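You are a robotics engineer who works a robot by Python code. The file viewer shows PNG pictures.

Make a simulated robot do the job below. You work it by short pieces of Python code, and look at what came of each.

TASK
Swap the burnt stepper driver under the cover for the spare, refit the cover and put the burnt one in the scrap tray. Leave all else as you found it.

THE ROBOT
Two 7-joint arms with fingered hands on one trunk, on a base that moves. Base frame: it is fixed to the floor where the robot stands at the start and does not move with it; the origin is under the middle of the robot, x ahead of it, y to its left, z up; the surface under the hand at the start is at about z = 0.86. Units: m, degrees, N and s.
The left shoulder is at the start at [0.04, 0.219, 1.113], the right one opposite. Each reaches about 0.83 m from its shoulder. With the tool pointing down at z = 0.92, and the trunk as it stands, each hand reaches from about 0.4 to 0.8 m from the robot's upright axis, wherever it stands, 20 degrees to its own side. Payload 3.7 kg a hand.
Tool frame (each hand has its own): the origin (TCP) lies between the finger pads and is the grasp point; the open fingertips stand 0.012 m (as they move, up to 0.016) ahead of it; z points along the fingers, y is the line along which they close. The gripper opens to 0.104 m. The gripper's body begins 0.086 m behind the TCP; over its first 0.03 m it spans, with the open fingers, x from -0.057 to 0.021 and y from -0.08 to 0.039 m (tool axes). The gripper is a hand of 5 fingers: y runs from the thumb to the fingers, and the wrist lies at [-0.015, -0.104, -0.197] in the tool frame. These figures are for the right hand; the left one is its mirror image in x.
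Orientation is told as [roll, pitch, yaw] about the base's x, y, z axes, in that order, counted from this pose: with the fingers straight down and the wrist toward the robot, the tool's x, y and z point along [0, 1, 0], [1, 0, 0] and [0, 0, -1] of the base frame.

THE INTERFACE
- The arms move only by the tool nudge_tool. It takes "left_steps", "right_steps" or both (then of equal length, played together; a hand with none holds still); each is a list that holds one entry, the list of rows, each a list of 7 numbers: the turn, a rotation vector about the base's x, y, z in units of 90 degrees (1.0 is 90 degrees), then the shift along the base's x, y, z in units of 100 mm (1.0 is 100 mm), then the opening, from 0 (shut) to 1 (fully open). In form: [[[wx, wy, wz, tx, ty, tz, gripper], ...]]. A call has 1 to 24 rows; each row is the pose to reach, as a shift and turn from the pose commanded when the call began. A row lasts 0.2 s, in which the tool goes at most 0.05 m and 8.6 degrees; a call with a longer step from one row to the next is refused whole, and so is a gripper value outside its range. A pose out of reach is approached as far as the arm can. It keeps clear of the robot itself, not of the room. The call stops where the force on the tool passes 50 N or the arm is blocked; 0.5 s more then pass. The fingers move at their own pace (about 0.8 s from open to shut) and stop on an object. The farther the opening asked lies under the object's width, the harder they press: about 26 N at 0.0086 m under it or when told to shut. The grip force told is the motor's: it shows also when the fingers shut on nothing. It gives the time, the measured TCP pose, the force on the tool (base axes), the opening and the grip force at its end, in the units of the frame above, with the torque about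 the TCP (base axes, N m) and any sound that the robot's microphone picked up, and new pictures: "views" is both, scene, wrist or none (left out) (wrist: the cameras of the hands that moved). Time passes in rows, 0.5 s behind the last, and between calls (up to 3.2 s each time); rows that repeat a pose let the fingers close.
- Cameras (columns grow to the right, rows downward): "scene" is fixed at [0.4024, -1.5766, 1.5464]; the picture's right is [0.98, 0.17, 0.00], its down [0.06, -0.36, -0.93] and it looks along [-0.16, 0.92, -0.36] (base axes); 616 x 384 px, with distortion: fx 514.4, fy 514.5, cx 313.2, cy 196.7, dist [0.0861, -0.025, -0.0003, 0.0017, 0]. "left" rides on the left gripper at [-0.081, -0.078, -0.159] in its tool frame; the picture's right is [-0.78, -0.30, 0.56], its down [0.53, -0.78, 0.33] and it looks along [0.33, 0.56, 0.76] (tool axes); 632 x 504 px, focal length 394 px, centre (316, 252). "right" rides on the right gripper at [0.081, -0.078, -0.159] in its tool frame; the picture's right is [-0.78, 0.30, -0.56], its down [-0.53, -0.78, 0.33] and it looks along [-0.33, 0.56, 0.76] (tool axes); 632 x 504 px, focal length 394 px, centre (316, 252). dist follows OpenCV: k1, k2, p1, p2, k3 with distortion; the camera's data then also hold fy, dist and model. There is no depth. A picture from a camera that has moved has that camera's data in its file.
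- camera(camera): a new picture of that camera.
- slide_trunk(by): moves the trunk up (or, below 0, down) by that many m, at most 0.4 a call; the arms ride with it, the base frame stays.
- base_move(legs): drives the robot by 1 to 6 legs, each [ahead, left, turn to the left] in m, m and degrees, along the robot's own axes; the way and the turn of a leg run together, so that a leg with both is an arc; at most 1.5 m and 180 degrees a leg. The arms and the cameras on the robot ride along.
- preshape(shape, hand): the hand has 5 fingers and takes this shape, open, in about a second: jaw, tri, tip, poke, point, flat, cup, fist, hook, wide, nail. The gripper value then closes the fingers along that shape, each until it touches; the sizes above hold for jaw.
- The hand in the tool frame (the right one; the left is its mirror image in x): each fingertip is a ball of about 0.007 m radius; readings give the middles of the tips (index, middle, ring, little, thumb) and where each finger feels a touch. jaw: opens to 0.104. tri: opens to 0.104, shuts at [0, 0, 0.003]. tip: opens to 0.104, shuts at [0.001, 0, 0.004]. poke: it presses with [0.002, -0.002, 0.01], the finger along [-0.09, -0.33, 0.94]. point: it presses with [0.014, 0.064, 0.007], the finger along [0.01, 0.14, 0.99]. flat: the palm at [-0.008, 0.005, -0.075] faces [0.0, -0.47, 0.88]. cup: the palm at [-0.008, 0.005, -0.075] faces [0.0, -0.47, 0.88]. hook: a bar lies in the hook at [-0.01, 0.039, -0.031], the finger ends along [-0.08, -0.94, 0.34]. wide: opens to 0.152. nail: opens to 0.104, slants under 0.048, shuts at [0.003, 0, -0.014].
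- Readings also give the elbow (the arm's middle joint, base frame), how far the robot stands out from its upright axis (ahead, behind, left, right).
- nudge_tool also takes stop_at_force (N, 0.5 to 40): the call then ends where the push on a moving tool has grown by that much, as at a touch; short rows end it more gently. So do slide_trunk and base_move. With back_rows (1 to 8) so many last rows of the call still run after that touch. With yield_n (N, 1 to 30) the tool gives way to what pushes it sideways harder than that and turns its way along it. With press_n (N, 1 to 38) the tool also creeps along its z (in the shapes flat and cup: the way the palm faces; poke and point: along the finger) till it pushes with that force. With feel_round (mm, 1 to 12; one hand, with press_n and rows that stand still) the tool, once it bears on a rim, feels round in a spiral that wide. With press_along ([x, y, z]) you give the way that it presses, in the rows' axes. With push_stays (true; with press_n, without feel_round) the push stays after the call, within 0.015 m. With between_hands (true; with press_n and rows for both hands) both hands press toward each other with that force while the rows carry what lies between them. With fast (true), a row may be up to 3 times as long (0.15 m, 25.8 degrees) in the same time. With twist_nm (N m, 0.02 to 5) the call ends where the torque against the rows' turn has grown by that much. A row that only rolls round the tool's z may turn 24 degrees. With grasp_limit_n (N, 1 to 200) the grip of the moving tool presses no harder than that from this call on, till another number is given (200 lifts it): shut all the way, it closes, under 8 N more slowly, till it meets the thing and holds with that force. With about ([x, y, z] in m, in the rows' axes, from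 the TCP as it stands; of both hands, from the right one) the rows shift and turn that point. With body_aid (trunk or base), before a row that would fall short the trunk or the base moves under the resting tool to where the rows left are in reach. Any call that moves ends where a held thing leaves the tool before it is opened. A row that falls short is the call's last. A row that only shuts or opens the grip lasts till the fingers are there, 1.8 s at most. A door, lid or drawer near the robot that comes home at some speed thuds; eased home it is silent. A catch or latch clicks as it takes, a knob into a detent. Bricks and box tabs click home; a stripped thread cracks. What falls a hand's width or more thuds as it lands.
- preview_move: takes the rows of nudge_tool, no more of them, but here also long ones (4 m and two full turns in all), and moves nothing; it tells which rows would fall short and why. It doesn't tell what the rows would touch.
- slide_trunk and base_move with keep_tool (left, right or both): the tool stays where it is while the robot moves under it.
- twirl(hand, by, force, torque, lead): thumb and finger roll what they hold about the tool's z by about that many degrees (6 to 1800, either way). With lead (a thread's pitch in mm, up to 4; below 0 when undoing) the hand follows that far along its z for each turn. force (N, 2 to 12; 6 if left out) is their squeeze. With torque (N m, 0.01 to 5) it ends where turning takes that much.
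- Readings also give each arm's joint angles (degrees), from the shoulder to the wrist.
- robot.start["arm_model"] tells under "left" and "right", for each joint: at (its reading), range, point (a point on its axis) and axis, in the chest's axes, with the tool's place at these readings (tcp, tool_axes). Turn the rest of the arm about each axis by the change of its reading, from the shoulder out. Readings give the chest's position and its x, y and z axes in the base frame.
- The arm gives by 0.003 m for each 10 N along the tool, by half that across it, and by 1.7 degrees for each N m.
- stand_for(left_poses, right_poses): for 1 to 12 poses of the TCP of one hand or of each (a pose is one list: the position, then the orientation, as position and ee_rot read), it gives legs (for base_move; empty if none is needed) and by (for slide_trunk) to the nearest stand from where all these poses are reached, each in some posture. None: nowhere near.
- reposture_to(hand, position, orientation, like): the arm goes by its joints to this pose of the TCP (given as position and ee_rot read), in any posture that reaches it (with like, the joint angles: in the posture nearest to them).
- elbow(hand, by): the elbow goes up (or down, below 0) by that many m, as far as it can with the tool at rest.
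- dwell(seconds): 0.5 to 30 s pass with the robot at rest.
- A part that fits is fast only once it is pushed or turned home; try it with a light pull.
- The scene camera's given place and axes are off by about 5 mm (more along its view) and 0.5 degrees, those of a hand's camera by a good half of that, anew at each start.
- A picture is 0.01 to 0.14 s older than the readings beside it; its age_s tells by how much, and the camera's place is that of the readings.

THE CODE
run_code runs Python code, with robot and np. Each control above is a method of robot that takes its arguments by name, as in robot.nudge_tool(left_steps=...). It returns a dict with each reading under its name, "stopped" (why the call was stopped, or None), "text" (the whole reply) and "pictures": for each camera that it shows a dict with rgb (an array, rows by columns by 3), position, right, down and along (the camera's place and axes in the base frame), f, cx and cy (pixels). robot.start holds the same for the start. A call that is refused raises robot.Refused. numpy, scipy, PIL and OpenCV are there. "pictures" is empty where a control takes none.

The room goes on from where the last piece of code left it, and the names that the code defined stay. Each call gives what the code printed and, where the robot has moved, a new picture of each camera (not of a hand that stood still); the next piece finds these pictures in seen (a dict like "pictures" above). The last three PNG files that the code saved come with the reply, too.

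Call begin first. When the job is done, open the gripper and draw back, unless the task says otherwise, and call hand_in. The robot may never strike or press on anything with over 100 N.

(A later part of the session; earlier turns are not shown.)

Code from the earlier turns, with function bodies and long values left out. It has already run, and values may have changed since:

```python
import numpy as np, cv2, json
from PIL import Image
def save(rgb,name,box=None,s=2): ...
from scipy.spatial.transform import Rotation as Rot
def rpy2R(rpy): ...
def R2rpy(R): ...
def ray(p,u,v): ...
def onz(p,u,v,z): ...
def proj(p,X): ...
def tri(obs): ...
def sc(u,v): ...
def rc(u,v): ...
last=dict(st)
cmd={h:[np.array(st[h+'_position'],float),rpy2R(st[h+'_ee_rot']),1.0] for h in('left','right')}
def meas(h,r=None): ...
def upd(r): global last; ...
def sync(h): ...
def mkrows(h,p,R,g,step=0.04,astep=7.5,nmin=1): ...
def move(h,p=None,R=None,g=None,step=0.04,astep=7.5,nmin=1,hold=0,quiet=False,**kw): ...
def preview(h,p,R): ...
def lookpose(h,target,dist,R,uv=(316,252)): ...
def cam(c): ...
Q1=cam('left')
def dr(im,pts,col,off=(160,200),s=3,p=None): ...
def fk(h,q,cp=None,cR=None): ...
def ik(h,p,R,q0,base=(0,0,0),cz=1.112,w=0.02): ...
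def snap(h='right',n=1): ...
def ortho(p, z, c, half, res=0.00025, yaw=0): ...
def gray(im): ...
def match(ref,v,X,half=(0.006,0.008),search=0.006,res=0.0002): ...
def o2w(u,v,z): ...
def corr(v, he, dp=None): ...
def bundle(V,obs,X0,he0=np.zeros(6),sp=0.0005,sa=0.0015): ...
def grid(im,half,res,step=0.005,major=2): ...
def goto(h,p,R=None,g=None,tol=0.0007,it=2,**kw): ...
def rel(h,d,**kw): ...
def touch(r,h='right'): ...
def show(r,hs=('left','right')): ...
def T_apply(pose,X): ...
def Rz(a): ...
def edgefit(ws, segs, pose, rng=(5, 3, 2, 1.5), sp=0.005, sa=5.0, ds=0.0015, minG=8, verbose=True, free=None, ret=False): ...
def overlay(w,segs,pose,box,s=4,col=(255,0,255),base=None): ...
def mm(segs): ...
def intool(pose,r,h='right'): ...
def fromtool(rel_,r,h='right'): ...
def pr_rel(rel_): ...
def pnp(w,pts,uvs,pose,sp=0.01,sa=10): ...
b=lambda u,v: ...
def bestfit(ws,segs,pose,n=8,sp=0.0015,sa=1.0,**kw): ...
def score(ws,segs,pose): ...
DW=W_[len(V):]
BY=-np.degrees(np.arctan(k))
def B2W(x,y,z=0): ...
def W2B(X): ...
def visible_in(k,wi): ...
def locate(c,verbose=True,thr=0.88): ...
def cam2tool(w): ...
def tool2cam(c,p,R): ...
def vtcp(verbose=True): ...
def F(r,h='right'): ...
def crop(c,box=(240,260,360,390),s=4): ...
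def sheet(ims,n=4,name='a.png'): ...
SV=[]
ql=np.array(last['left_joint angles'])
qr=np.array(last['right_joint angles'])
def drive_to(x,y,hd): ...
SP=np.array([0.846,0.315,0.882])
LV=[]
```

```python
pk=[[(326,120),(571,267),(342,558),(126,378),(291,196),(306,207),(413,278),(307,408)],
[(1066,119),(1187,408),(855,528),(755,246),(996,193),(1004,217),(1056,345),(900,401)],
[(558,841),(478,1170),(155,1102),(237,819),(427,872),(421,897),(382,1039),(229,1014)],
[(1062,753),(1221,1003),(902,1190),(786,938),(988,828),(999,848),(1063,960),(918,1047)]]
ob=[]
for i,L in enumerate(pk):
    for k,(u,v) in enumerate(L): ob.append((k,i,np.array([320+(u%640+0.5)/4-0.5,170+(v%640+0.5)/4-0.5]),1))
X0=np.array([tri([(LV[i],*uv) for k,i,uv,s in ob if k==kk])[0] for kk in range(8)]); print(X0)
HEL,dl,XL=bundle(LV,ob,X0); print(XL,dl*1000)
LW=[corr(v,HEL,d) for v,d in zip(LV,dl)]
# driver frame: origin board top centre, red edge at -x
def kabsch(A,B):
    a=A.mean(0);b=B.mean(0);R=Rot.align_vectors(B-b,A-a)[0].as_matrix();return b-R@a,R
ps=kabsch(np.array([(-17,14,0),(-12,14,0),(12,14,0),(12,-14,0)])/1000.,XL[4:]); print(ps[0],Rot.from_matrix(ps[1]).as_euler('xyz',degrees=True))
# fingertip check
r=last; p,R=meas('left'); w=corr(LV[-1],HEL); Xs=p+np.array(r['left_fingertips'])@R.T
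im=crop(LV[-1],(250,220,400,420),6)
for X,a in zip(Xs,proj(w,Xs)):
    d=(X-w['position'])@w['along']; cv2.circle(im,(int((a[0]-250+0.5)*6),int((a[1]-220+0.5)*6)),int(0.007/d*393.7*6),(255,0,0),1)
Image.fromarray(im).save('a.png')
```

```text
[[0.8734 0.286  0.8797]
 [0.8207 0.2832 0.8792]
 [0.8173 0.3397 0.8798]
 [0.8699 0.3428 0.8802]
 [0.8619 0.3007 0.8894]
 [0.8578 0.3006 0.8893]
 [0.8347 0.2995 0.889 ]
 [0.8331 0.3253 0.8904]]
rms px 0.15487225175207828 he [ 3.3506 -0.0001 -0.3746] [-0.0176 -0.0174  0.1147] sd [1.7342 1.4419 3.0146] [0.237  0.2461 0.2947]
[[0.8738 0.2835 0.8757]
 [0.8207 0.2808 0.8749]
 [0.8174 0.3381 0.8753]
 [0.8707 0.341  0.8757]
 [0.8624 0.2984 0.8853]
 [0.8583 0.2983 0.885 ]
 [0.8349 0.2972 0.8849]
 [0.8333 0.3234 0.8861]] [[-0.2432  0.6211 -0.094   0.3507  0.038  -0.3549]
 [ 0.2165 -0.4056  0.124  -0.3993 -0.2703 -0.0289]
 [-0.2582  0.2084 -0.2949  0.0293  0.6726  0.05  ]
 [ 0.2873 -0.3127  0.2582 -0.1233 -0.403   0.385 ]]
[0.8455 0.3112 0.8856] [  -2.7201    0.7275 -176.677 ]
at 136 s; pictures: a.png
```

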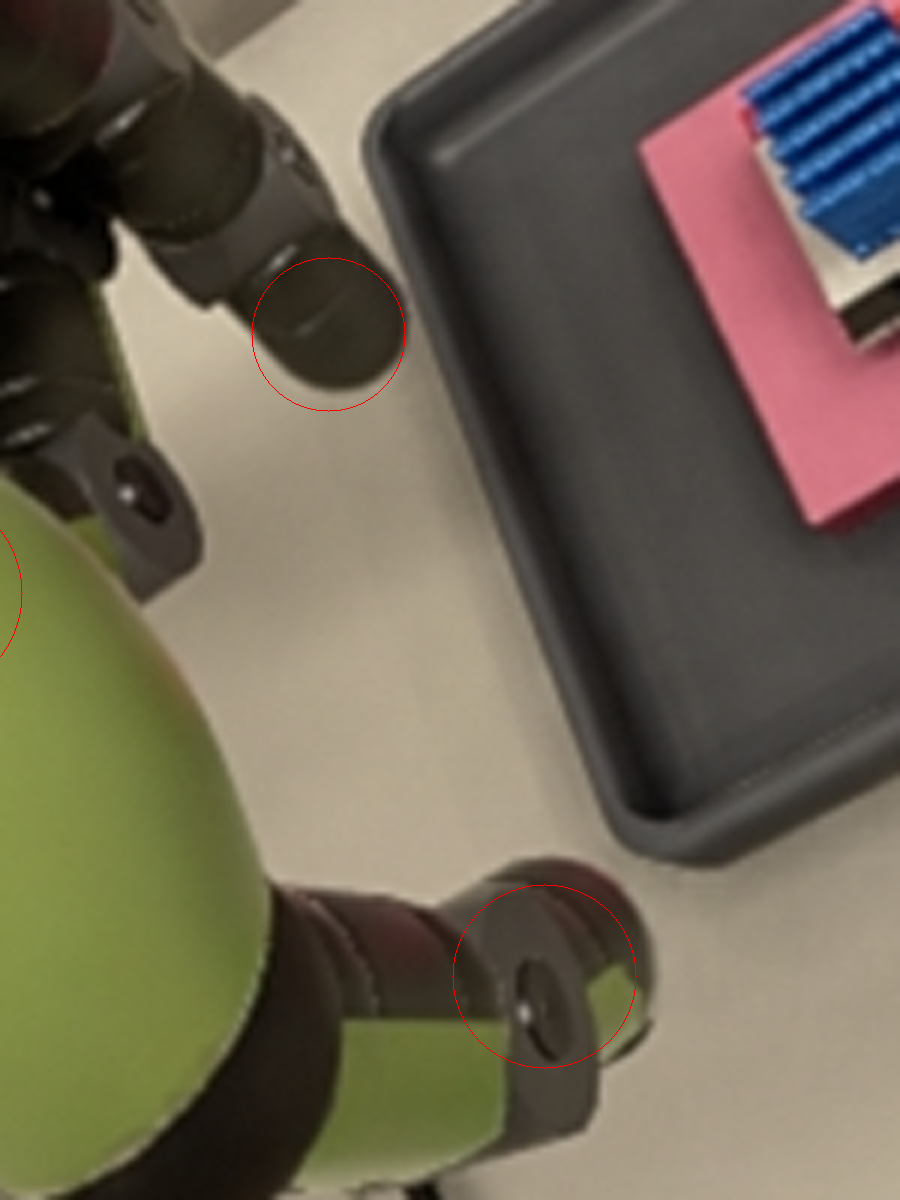

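```python
def drv_segs(w,pose,tips=None,tool=None,maskfn=None):
    # visible edges of a driver; PCB top is z=0
    o=pose[1].T@(w['position']-pose[0])*1000
    sx=1 if o[0]>0 else -1; sy=1 if o[1]>0 else -1
    L=[((-12,-13.5,0),(-12,13.5,0)),((12,-13.5,0),(12,13.5,0))]
    L+=[((-17*sx,-13.5,0),(-17*sx,13.5,0)),((-16.5,-14*sy,0),(16.5,-14*sy,0))]
    L+=[((-16.5,14*sy,0),(-12.5,14*sy,0)),((12.5,14*sy,0),(16.5,14*sy,0))] if abs(o[1])<30 else [((-11.5,14*sy,-1.6),(11.5,14*sy,-1.6))]
    if abs(o[0])>12: L+=[((9*sx,-8.5,0),(9*sx,8.5,0))]
    if abs(o[1])>12: L+=[((-8.5,9*sy,0),(8.5,9*sy,0))]
    L+=[((-9*sx,-8.5,15),(-9*sx,8.5,15))]
    for x in(-8.2,-4.1,0,4.1,8.2): L+=[((x+0.8*sx,-8.3,15),(x+0.8*sx,8.3,15))]
    out=[]
    for A,B in L:
        A=np.array(A,float);B=np.array(B,float); t=np.linspace(0,1,30); P=A+np.outer(t,B-A); vis=np.ones(30,bool)
        if A[2]<14:
            for s in np.linspace(0.002,0.15,60):
                Q=P+s*(o-P); vis&=~((abs(Q[:,0])<9.5)&(abs(Q[:,1])<9.5)&(Q[:,2]>1.5)&(Q[:,2]<15.5)&~((abs(P[:,0])<9.1)&(abs(P[:,1])<9.1)))
        if maskfn is not None: vis&=~maskfn(proj(w,T_apply(pose,P/1000)),P)
        i=0
        while i<30:
            if vis[i]:
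                j=i
                while j+1<30 and vis[j+1]: j+=1
                if np.linalg.norm(P[j]-P[i])>1.5: out.append((P[i]/1000,P[j]/1000))
                i=j+1
            else: i+=1
    return out
# check the model on the seated SHOULDER driver
sh=(B2W(0,21.4,13),Rz(BY)); ws=[DW[1],DW[2],DW[3]]
q=edgefit(ws,[drv_segs(w,sh) for w in ws],sh,rng=(1.5,1.5),ds=0.0008); print(W2B(q[0]))
for w in ws+SV:
    q1=edgefit([w],[drv_segs(w,sh)],sh,rng=(1.5,1.5),ds=0.0008,sp=0.002,sa=2); print(W2B(q1[0]))
SPP=(ps[0],Rz(183.3))
SPP=edgefit(LW,[drv_segs(w,SPP) for w in LW],SPP,rng=(1.5,1.5,1.5),ds=0.0008)
ims=[overlay(w,drv_segs(w,SPP),SPP,(360,205,440,285),8) for w in LW]
sheet(ims,2)
r=goto('left',[SPP[0][0],SPP[0][1],0.925],[0,0,3.3],g=0.25,step=0.015,hold=1); print(r['left_fingertips'])
c=snap('left'); save(c['rgb'],'b.png',(270,240,430,400),6)
```

```text
fit n 807 med|r| 0.2 pos [ 0.6524 -0.3177  0.9087] rpy [-0.62  0.26  4.09] sd [0.01 0.02 0.03] [0.18 0.08 0.08]
[-0.0195 21.4048 13.1708]
fit n 254 med|r| 0.14 pos [ 0.6517 -0.3177  0.9095] rpy [-0.44  0.69  4.11] sd [0.2  0.04 0.3 ] [0.4  0.17 0.2 ]
[-0.699  21.4481 13.9706]
fit n 275 med|r| 0.11 pos [ 0.6523 -0.3174  0.9088] rpy [0.58 1.28 4.15] sd [0.07 0.12 0.25] [0.38 0.1  0.15]
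[-0.1214 21.6199 13.3303]
fit n 265 med|r| 0.12 pos [ 0.6528 -0.3169  0.9101] rpy [ 0.58 -0.81  4.08] sd [0.06 0.13 0.26] [0.47 0.1  0.16]
[ 0.4233 22.0953 14.5932]
fit n 238 med|r| 0.1 pos [ 0.6514 -0.3177  0.9101] rpy [-0.54  0.76  4.08] sd [0.17 0.03 0.3 ] [0.41 0.15 0.18]
[-0.9964 21.4342 14.6098]
fit n 275 med|r| 0.07 pos [ 0.6524 -0.3176  0.9083] rpy [0.45 1.18 4.18] sd [0.05 0.08 0.23] [0.42 0.09 0.12]
[-0.     21.4413 12.8446]
fit n 967 med|r| 0.37 pos [0.8463 0.3113 0.885 ] rpy [   7.15    1.24 -178.36] sd [0.03 0.02 0.06] [0.2  0.12 0.1 ]
t 138.2 stopped None {}
  left [0.8455, 0.3096, 0.9243] [-0.5, 0.4, 3.7] F [-0.1, 0.1, -0.2] T [0.0, 0.0, 0.03] open 0.0261 gf 0.0
[[0.0004, 0.0183, 0.0038], [0.0084, -0.0038, -0.0475], [0.0249, -0.0072, -0.0561], [0.038, -0.0079, -0.0619], [-0.0003, -0.0208, 0.0033]]
at 138 s; pictures: scene, left, a.png, b.png
```

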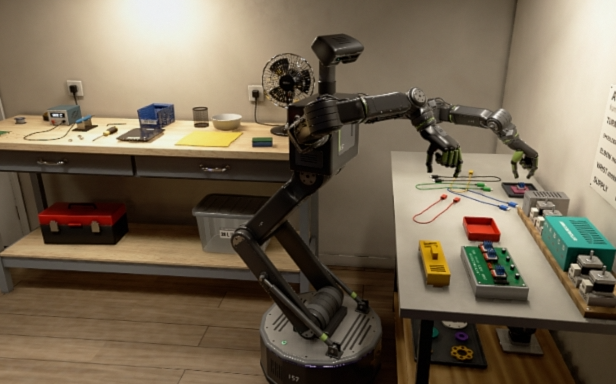

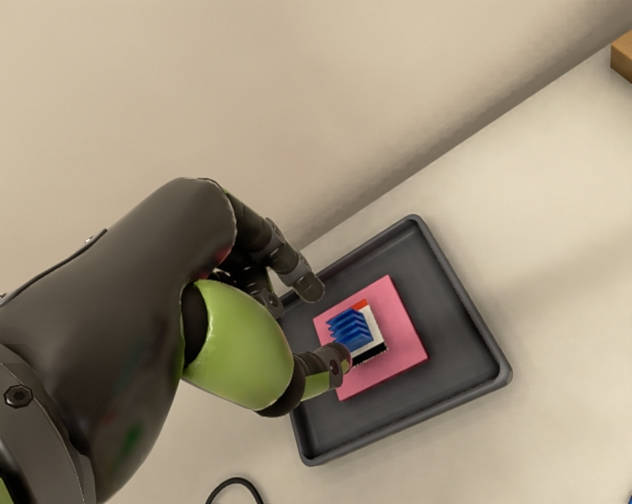

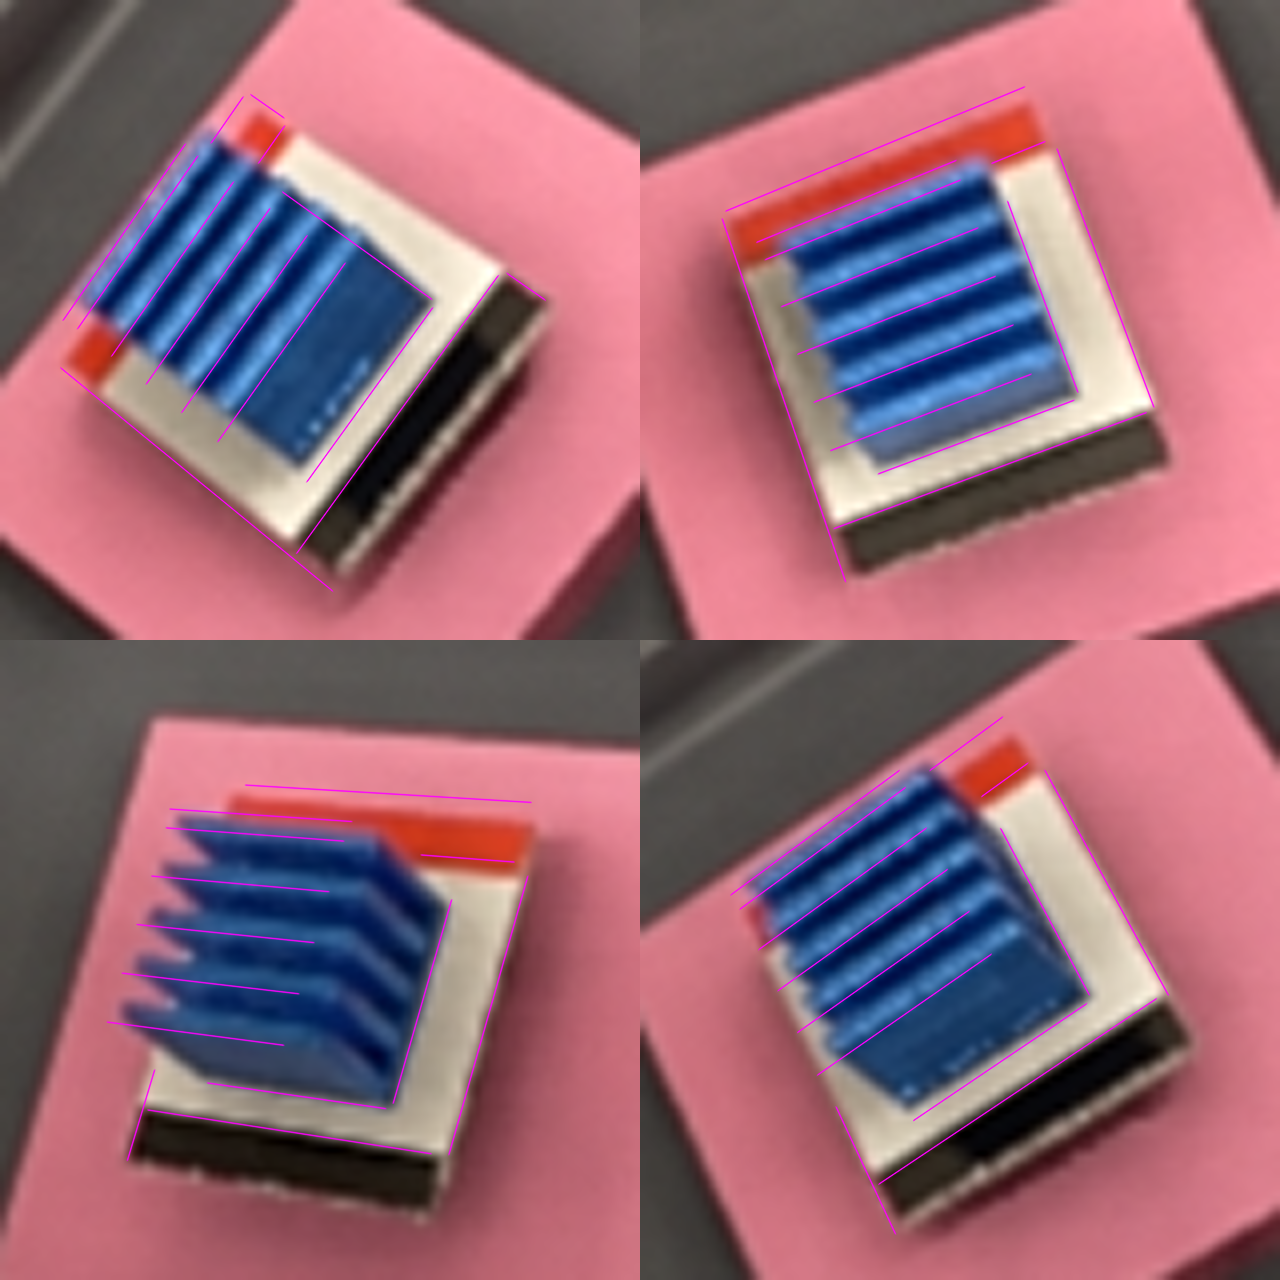

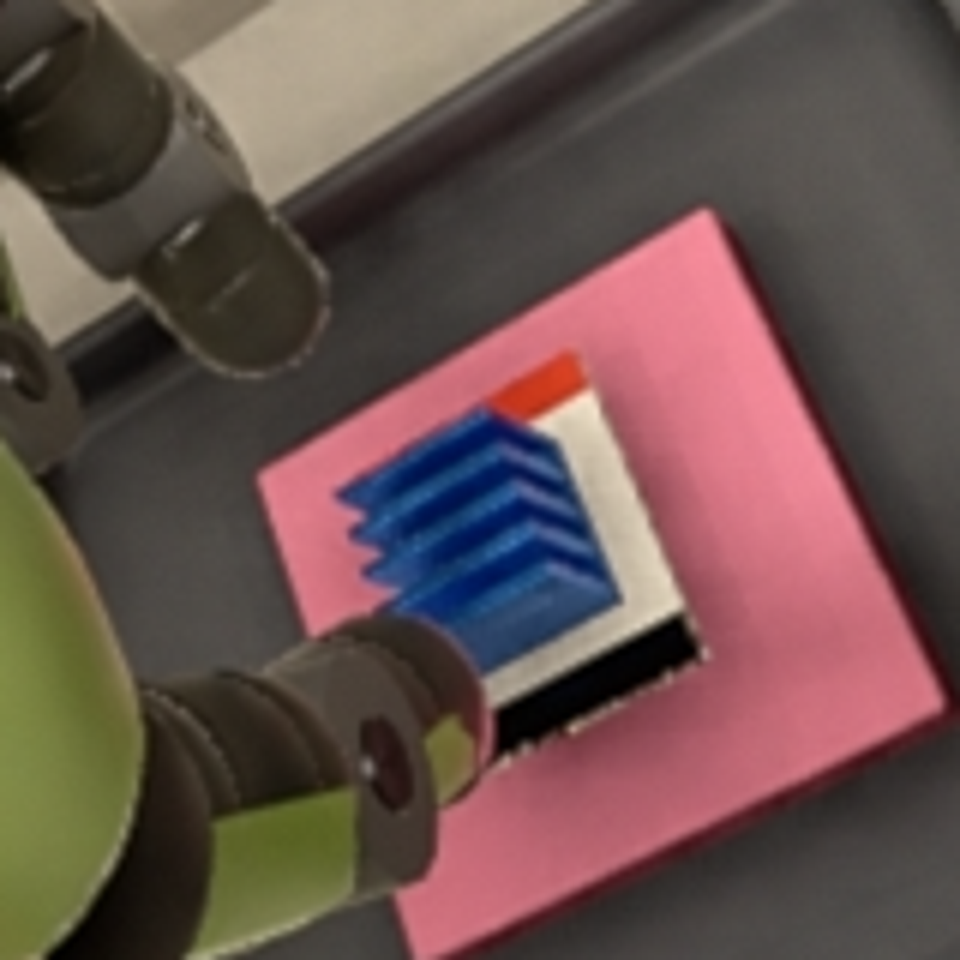

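```python
r=move('left',g=0.28,hold=2)
r=goto('left',[0.8465,0.3112,0.912],[0,0,3.3],step=0.004,hold=1,stop_at_force=2)
c1=snap('left')
r=move('left',[0.8465,0.3112,0.903],step=0.003,hold=2,stop_at_force=2); print(touch(r,'left'),r['left_fingertips'])
c2=snap('left')
sheet([crop(c,(280,250,400,390),6) for c in(c1,c2)],2)
```

```text
t 139.0 stopped None {}
  left [0.8455, 0.3098, 0.9244] [-0.4, 0.4, 3.7] F [0.13, -0.33, 0.15] T [-0.02, 0.0, -0.02] open 0.0295 gf 0.0
t 141.8 stopped None {}
  left [0.8485, 0.3125, 0.9125] [0.2, -0.1, 3.2] F [-0.2, -0.5, -1.1] T [0.0, 0.01, -0.02] open 0.0295 gf 0.0
t 143.1 stopped None {}
  left [0.8479, 0.3102, 0.9032] [0.2, -0.1, 3.2] F [-0.21, -0.34, 0.19] T [0.0, 0.01, 0.0] open 0.0295 gf 0.0
{} [[0.001, 0.0212, 0.004], [0.0084, -0.0038, -0.0475], [0.0249, -0.0072, -0.0561], [0.038, -0.0079, -0.0619], [-0.0002, -0.0224, 0.0022]]
at 143 s; pictures: scene, left, a.png
```

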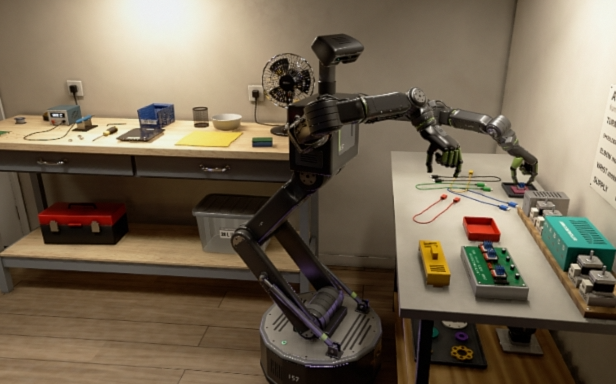

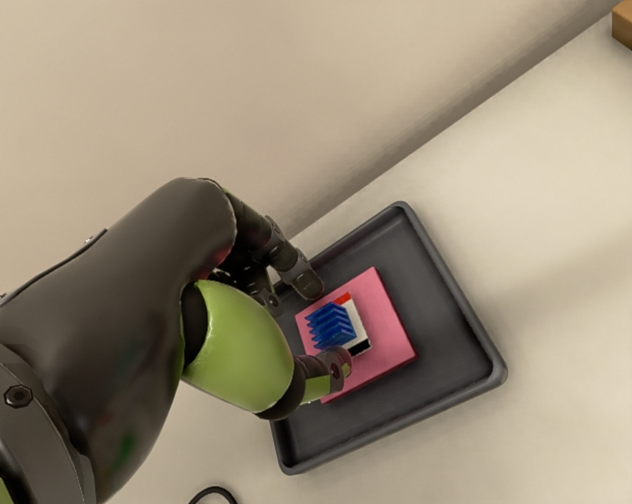

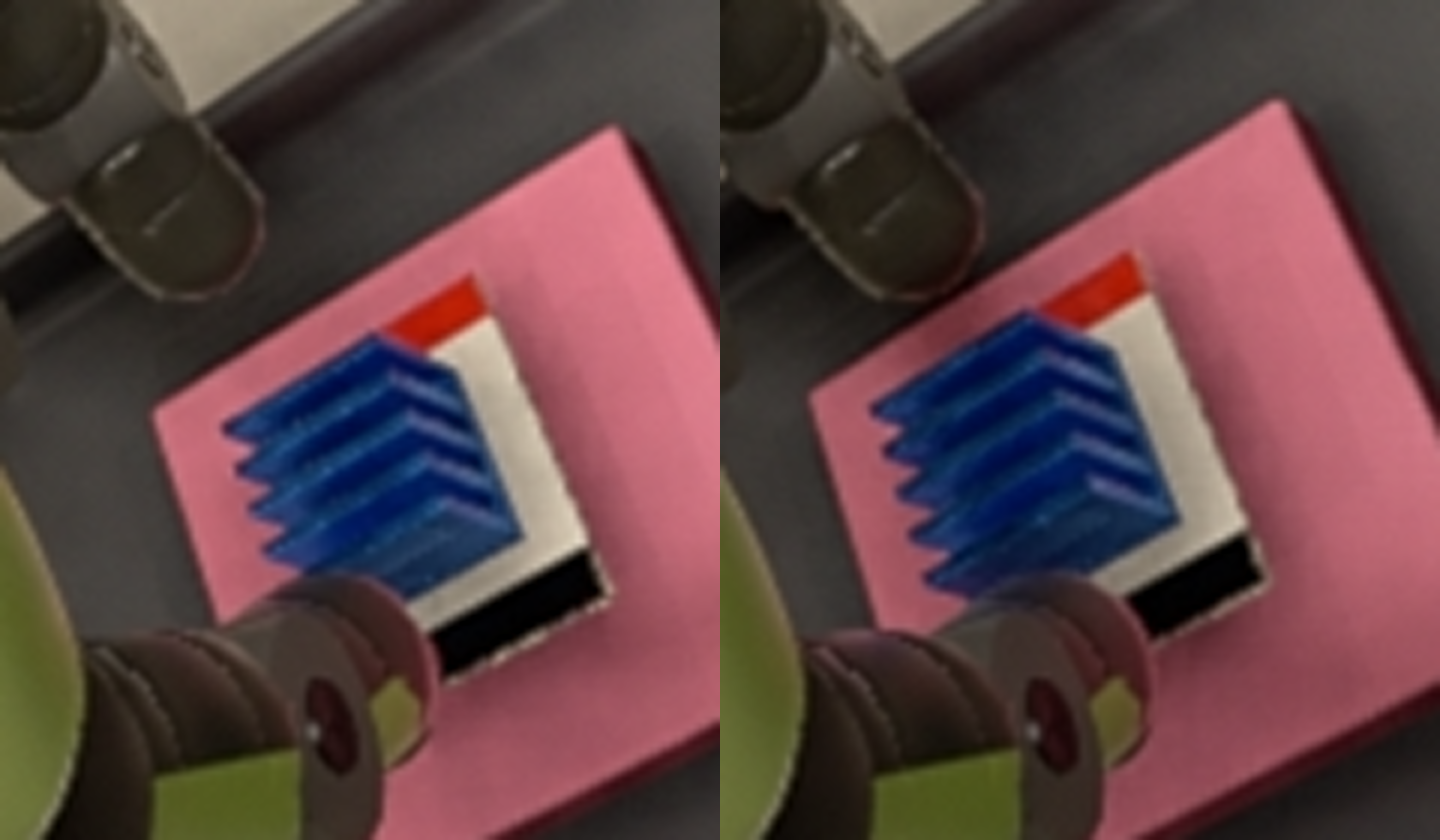

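```python
r=rel('left',[-0.001,0,0],g=0.245,hold=3); print(touch(r,'left'),r['left_fingertips'])
for i in range(12):
    r=rel('left',[0,0,-0.001],hold=2,quiet=True); print(r['left_position'],F(r,'left'),touch(r,'left'),r['stopped'])
    if touch(r,'left') or F(r,'left')[2]>0.8 or r['stopped']: break
c2=snap('left'); sheet([crop(c2,(280,250,400,390),6)],1)
```

```text
t 144.1 stopped None {}
  left [0.8479, 0.3113, 0.9022] [0.2, -0.1, 3.3] F [-0.38, 0.08, -0.01] T [-0.02, -0.02, -0.01] open 0.0232 gf 0.1
{} [[-0.0002, 0.0201, 0.004], [0.009, -0.004, -0.0473], [0.0246, -0.0069, -0.0553], [0.038, -0.0079, -0.0619], [0.0011, -0.0213, 0.0031]]
[0.8477, 0.3114, 0.9019] [ 0.   -0.31  0.3 ] {} None
[0.847, 0.3121, 0.9007] [ 0.04 -0.14 -0.2 ] {} None
[0.8463, 0.3114, 0.8992] [-0.04 -0.15 -0.12] {} None
[0.847, 0.3121, 0.8997] [ 0.11  0.01 -0.24] {} None
[0.847, 0.3114, 0.8987] [0.52 0.   0.22] {} None
[0.8469, 0.3115, 0.8969] [-0.07 -0.15  0.12] {} None
[0.8469, 0.3123, 0.8961] [ 0.07  0.05 -0.1 ] {} None
[0.8469, 0.3124, 0.8961] [ 0.05 -0.42  0.03] {} None
[0.8485, 0.3109, 0.8947] [-0.39 -0.48  0.28] {} None
[0.8482, 0.3123, 0.8926] [-0.11  0.41 -0.19] {} None
[0.8477, 0.3122, 0.8929] [ 0.73 -0.16  0.58] {} None
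[0.8471, 0.3112, 0.8917] [ 0.18 -0.24  0.49] {'left_touch': [[0.0001, 0.0172, 0.0098], None, None, None, [0.0003, -0.017, 0.0096]]} None
at 153 s; pictures: scene, left, a.png
```

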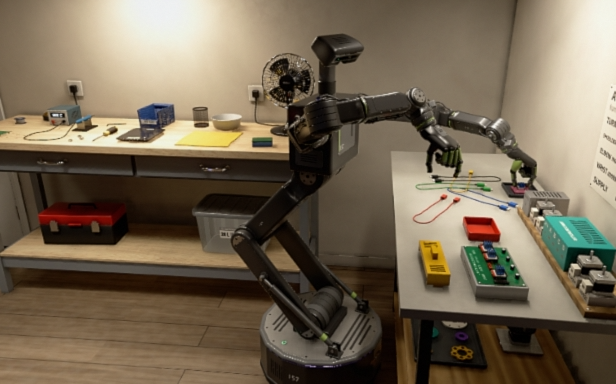

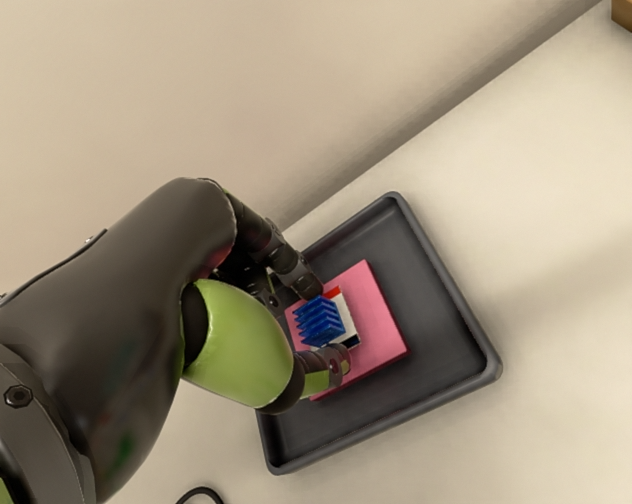

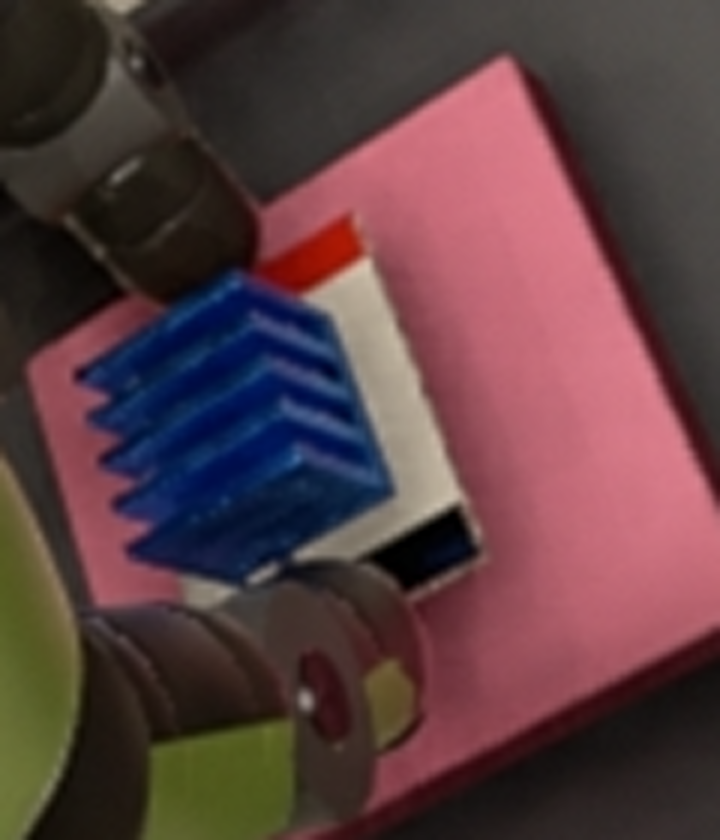

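```python
w=corr(c2,HEL); p,R=meas('left')
b=lambda u,v:(280+(u+0.5)/6-0.5,250+(v+0.5)/6-0.5)
q=pnp(w,[(-17,14,0),(-12,14,0),(12,14,0),(9,9,0),(-9,9,15),(-9,-9,15),(9,-9,15),(9,9,15)],[b(350,212),b(366,257),b(462,503),b(395,492),b(238,266),b(74,374),b(126,551),b(301,448)],(np.array([0.847,0.3115,0.882]),Rz(183.3)),sp=0.002,sa=1)
print(q[0],Rot.from_matrix(q[1]).as_euler('xyz',degrees=True),(R.T@(q[0]-p))*1000)
off=R.T@(q[0]-p)
r=rel('left',R@np.array([np.clip(off[0],-0.002,0.002),0,0])+[0,0,0.0018],hold=2)
r=move('left',g=0.0,hold=3,grasp_limit_n=15); print(touch(r,'left'),r['left_fingertips'])
c3=snap('left')
r=rel('left',[0,0,0.004],hold=2,stop_at_force=6)
r=rel('left',[0,0,0.03],step=0.006,hold=2,stop_at_force=6); print(touch(r,'left'))
c4=snap('left'); sheet([crop(c,(280,250,400,390),6) for c in(c3,c4)],2)
```

```text
pnp res [-0.2 -0.8  0.2 -0.5 -0.2 -0.8  0.7  0.4 -0.2 -0.4 -0.6 -0.8 -0.1  1.6  0.3  1.2]
[0.8487 0.3119 0.8798] [  -0.6213   -1.4372 -176.9025] [ 0.6143  1.6335 11.8558]
t 153.2 stopped None {}
  left [0.847, 0.312, 0.8921] [0.2, -0.1, 3.2] F [-0.54, 0.62, 0.75] T [0.01, -0.01, 0.02] open 0.0232 gf 0.1
t 154.7 stopped None {}
  left [0.8472, 0.3123, 0.8937] [0.2, -0.2, 3.3] F [0.11, 0.48, 1.59] T [0.04, -0.02, 0.01] open 0.0119 gf 15.1
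{'left_touch': [[0.0035, 0.0167, 0.0116], None, None, None, [0.0039, -0.0153, 0.0085]]} [[-0.0014, 0.0147, 0.0046], [0.0089, -0.0032, -0.0553], [0.0249, -0.0073, -0.063], [0.0361, -0.0065, -0.0684], [0.0003, -0.0166, 0.0034]]
t 155.5 stopped None {}
  left [0.8459, 0.3115, 0.8953] [0.2, -0.1, 3.2] F [-0.02, 0.21, -0.56] T [-0.02, 0.02, 0.0] open 0.0117 gf 14.9
t 157.3 stopped None {}
  left [0.8454, 0.3109, 0.9272] [0.1, -0.1, 3.2] F [-0.07, 0.03, -0.34] T [-0.02, 0.04, -0.01] open 0.0112 gf 15.0
{'left_touch': [[-0.0019, 0.0099, 0.0044], None, None, None, [0.0025, -0.0124, 0.0071]]}
at 157 s; pictures: scene, left, a.png
```

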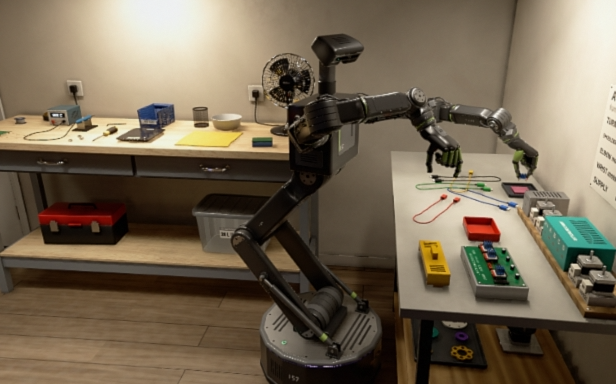

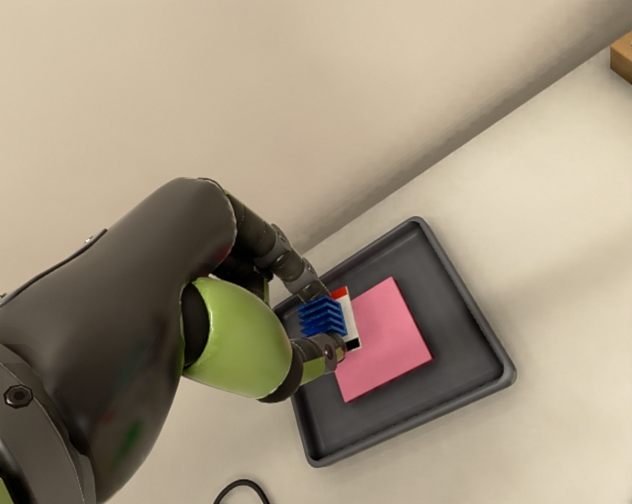

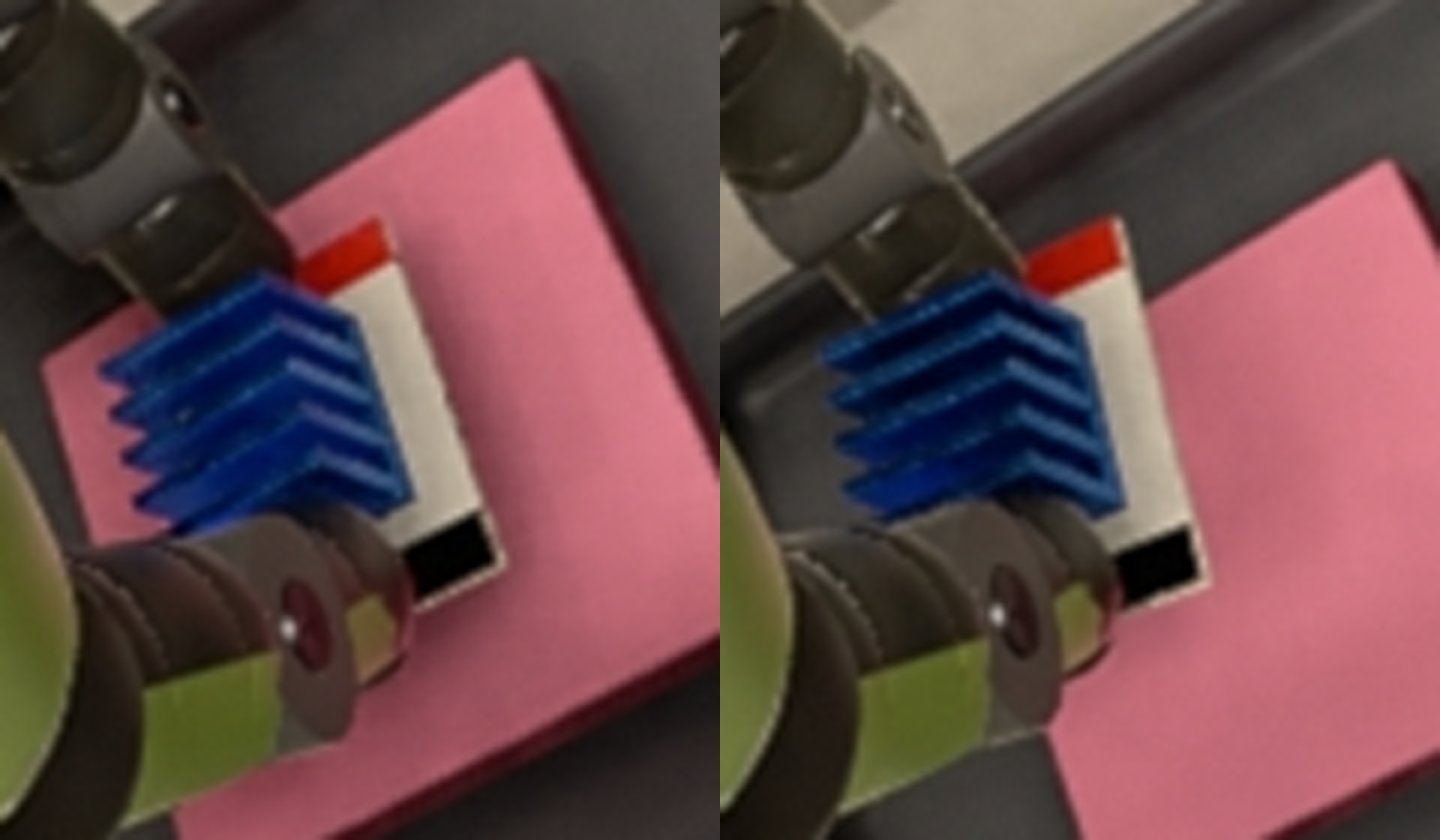

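```python
r=move('left',[0.82,0.32,1.0],step=0.015)
r=move('left',[0.68,0.36,1.02],[0,0,10],step=0.02)
c5=snap('left')
x0,y0,h0=last['robot x, y, heading']
r=upd(robot.base_move(legs=[[0.0,0.0,float(-h0)]])); sync('left');sync('right'); show(r)
r=drive_to(0.095,-0.23,0)
c6=snap('left'); sheet([crop(c,(280,250,400,390),5) for c in(c4,c5,c6)],3)
print(preview('left',[0.56,-0.11,0.96],[0,0,90]))
```

```text
t 158.9 stopped None {}
  left [0.8217, 0.3197, 0.9998] [0.1, -0.1, 3.2] F [0.2, 0.4, 0.0] T [0.0, -0.01, 0.01] open 0.012 gf 14.7
t 161.5 stopped None {}
  left [0.6808, 0.359, 1.0205] [0.0, 0.0, 10.0] F [-0.2, -0.5, -0.1] T [0.03, 0.0, 0.01] open 0.0113 gf 15.1
t 163.0 stopped None {}
  left [0.6298, 0.5046, 1.0198] [0.1, 0.0, 25.5] F [0.1, -0.1, 0.1] T [0.0, 0.02, 0.01] open 0.0112 gf 14.9
  right [0.6092, 0.0232, 1.0602] [-0.2, -0.1, -10.0] F [-0.5, -0.7, -0.1] T [0.01, -0.01, -0.01] open 0.0607 gf 0.0
t 166.1 stopped None {}
  left [0.6138, 0.0322, 1.0195] [-0.1, 0.0, 26.1] F [-0.2, 0.0, -0.4] T [-0.03, 0.0, -0.02] open 0.0113 gf 15.1
  right [0.5969, -0.4502, 1.0607] [-0.3, -0.1, -9.1] F [0.1, 0.3, -0.1] T [-0.01, 0.0, 0.02] open 0.0607 gf 0.1
[0.1008, -0.2329, 1.2]
every row is in reach
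left fingertips at the last pose, as now bent (base frame): [[0.562, -0.097, 0.956], [0.551, -0.113, 1.019], [0.534, -0.115, 1.026], [0.522, -0.116, 1.031], [0.56, -0.124, 0.957]]
at 166 s; pictures: scene, right, left, a.png
```

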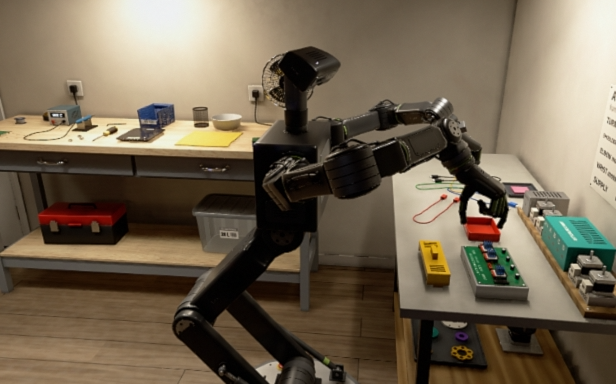

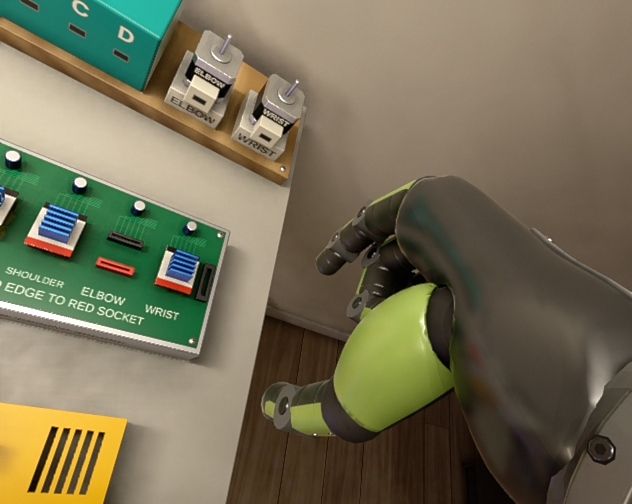

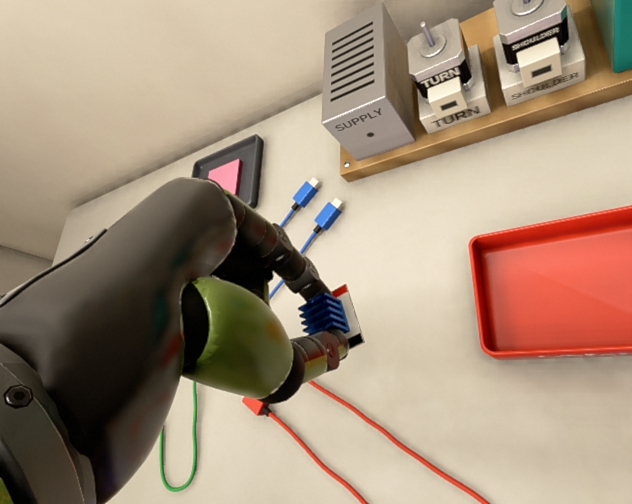

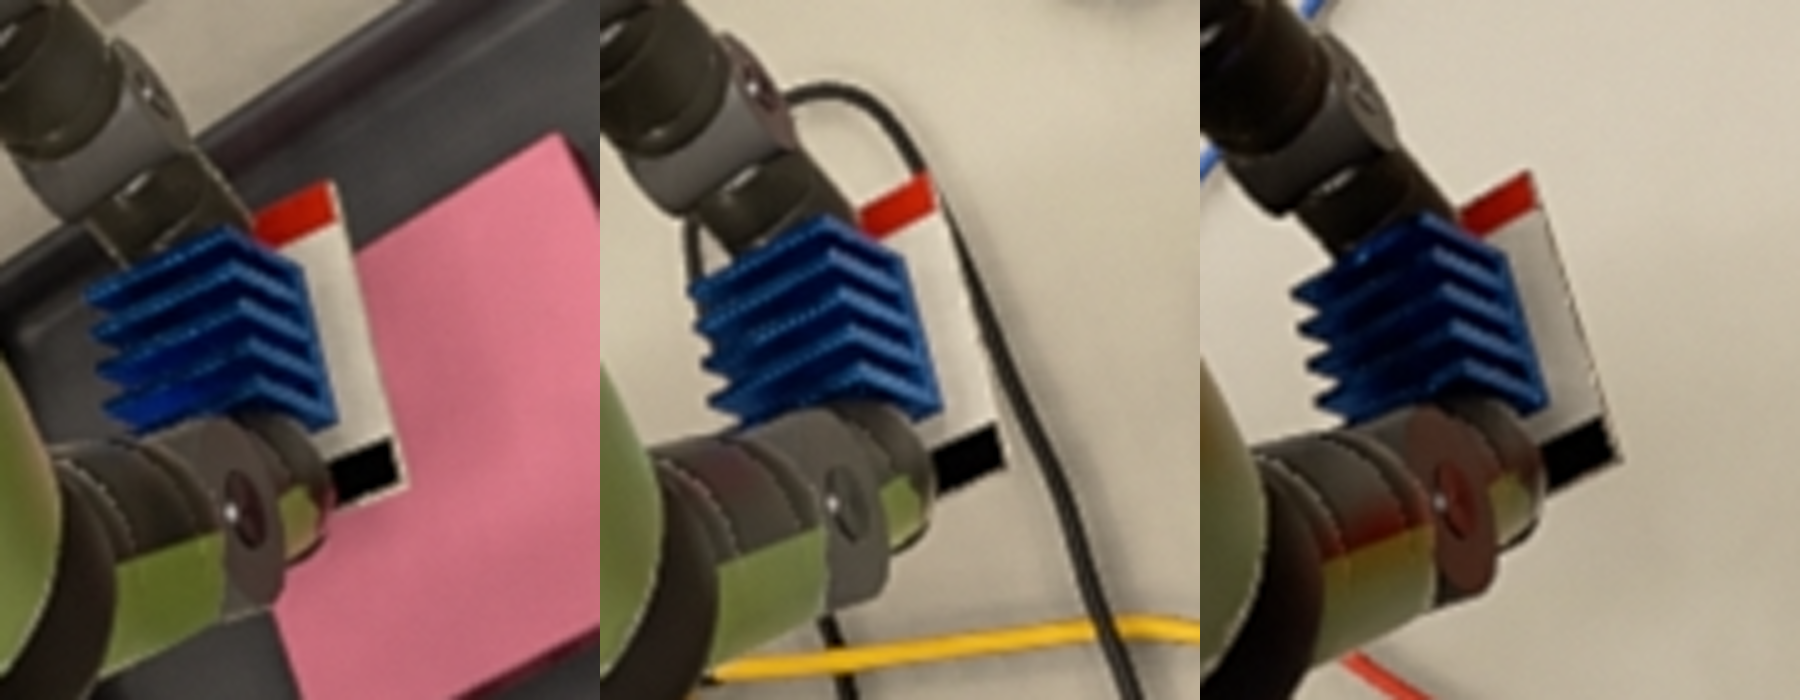

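```python
r=move('left',[0.555,-0.11,0.97],[0,0,94],step=0.02,astep=5)
print(r['left_joint angles'])
if not r['stopped']:
    r=goto('left',[0.555,-0.11,0.90],[0,0,94],step=0.01,stop_at_force=3,hold=1); print(r['left_joint angles'])
    c7=snap('left')
    r=move('left',[0.555,-0.11,0.888],step=0.003,stop_at_force=2,hold=1)
    for i in range(14):
        r=rel('left',[0,0,-0.0008],hold=2,quiet=True); print(r['left_position'],F(r,'left'),r['stopped'])
        if F(r,'left')[2]>0.7 or r['stopped']: break
    c8=snap('left'); sheet([crop(c,(280,250,400,390),5) for c in(c7,c8)],2)
```

```text
t 170.0 stopped None {}
  left [0.5543, -0.1099, 0.9699] [0.4, -0.1, 93.9] F [0.4, -0.8, -1.2] T [0.01, 0.03, -0.01] open 0.0113 gf 15.3
[116.9, 10.8, -117.1, 90.3, -73.5, 106.0, -18.7]
t 174.4 stopped None {}
  left [0.5546, -0.1093, 0.8995] [-0.1, 0.0, 93.9] F [0.1, -0.4, 0.5] T [0.02, 0.02, 0.0] open 0.0114 gf 14.9
[110.3, 9.6, -121.2, 91.4, -78.1, 99.2, -14.6]
t 175.8 stopped None {}
  left [0.5551, -0.1099, 0.8893] [-0.1, 0.0, 93.8] F [-0.2, 0.2, 0.1] T [-0.02, -0.02, 0.02] open 0.0114 gf 14.9
[0.5524, -0.1084, 0.8888] [-0.47  0.59  0.02] None
[0.5541, -0.1078, 0.8875] [0.09 0.08 0.16] None
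[0.5561, -0.1074, 0.8863] [-0.14 -0.06  0.1 ] None
[0.5554, -0.1082, 0.8857] [ 0.56  0.13 -0.11] None
[0.5554, -0.1082, 0.8858] [ 0.08  0.27 -0.18] None
[0.5548, -0.1088, 0.8835] [ 0.34  0.1  -0.04] None
[0.5533, -0.1097, 0.8832] [ 0.03 -0.3  -0.27] None
[0.5552, -0.1081, 0.8828] [ 0.04 -0.09  0.06] None
[0.5552, -0.1082, 0.8823] [ 0.49 -0.01  1.23] None
at 182 s; pictures: scene, left, a.png
```

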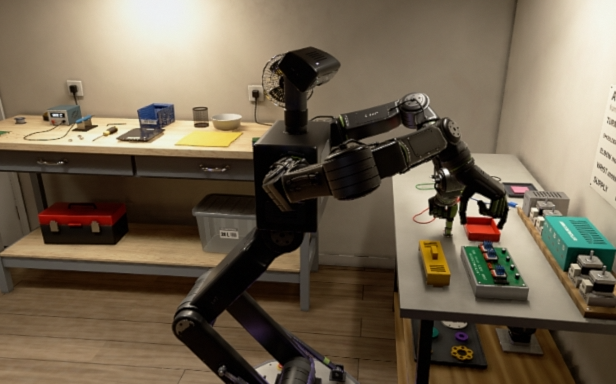

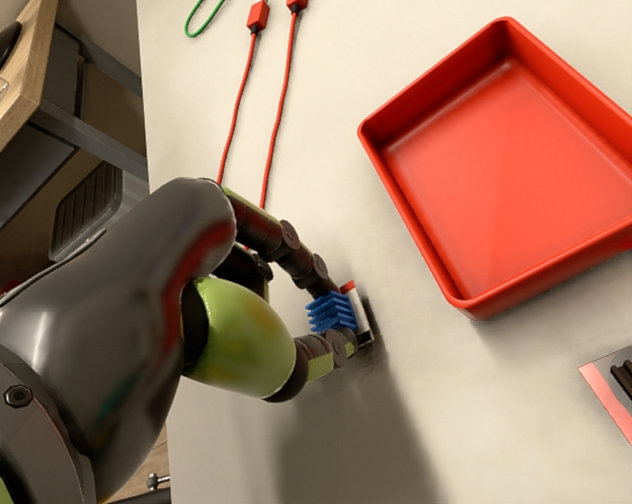

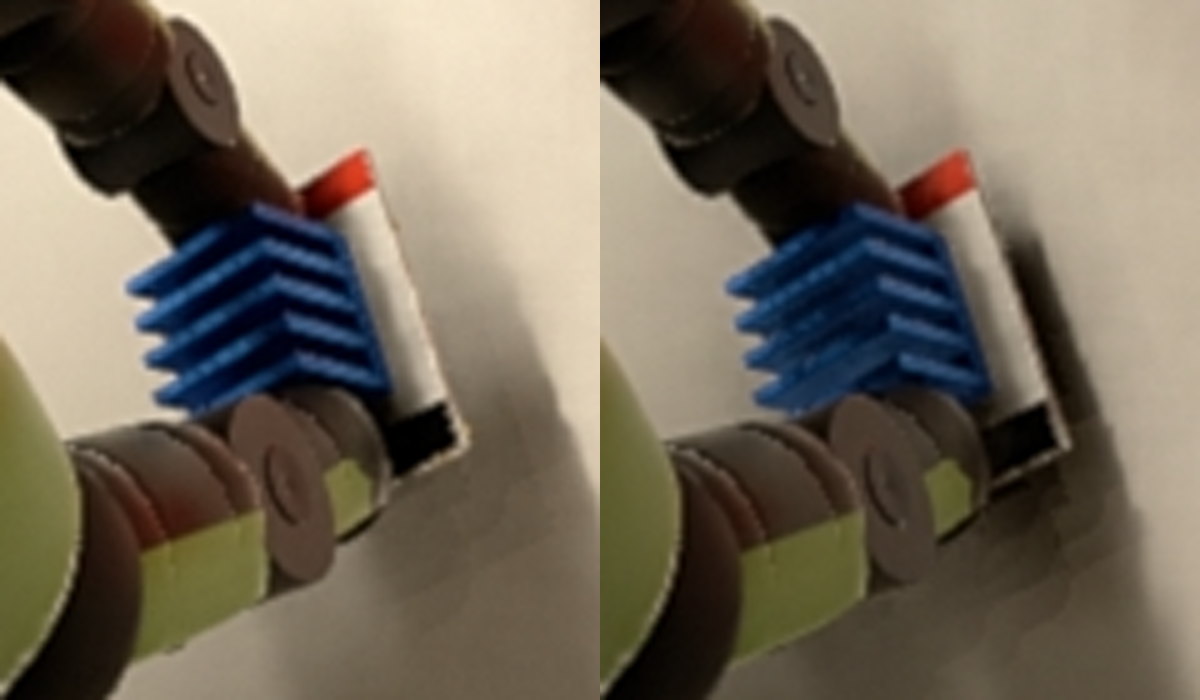

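```python
w=corr(c8,HEL); p,R=meas('left')
b=lambda u,v:(280+(u-600+0.5)/5-0.5,250+(v+0.5)/5-0.5)
q=pnp(w,[(-17,14,0),(-12,14,0),(12,14,0),(17,14,0),(9,9,0),(-9,9,15),(-9,-9,15),(9,9,15)],[b(965,149),b(975,187),b(1046,401),b(1060,447),b(990,386),b(856,201),b(724,288),b(900,355)],(p+[0,0,-0.011],Rz(274)),sp=0.004,sa=20)
print(q[0],Rot.from_matrix(Rz(-274)@q[1]).as_euler('xyz',degrees=True),(R.T@(q[0]-p))*1000)
print(last['left_fingertips'],touch(last,'left'))
S=cam('scene'); save(S['rgb'],'a.png',(420,200,480,260),12)
```

```text
pnp res [-0.5  0.2  0.1  0.5 -0.4 -0.8 -0.1 -0.5  1.   1.4 -0.3 -0.7 -0.  -0.6  0.   0.7]
[ 0.5619 -0.1047  0.869 ] [ 6.0626 -4.6338 -2.8921] [-6.8934  3.0519 13.2698]
[[-0.008, 0.0122, 0.0042], [0.0084, -0.0017, -0.0579], [0.0253, -0.0039, -0.0653], [0.0372, -0.0053, -0.0701], [-0.006, -0.0152, 0.0019]] {'left_touch': [[-0.0082, 0.0078, 0.0055], None, None, None, [-0.0049, -0.0119, 0.0047]]}
at 182 s; pictures: a.png
```

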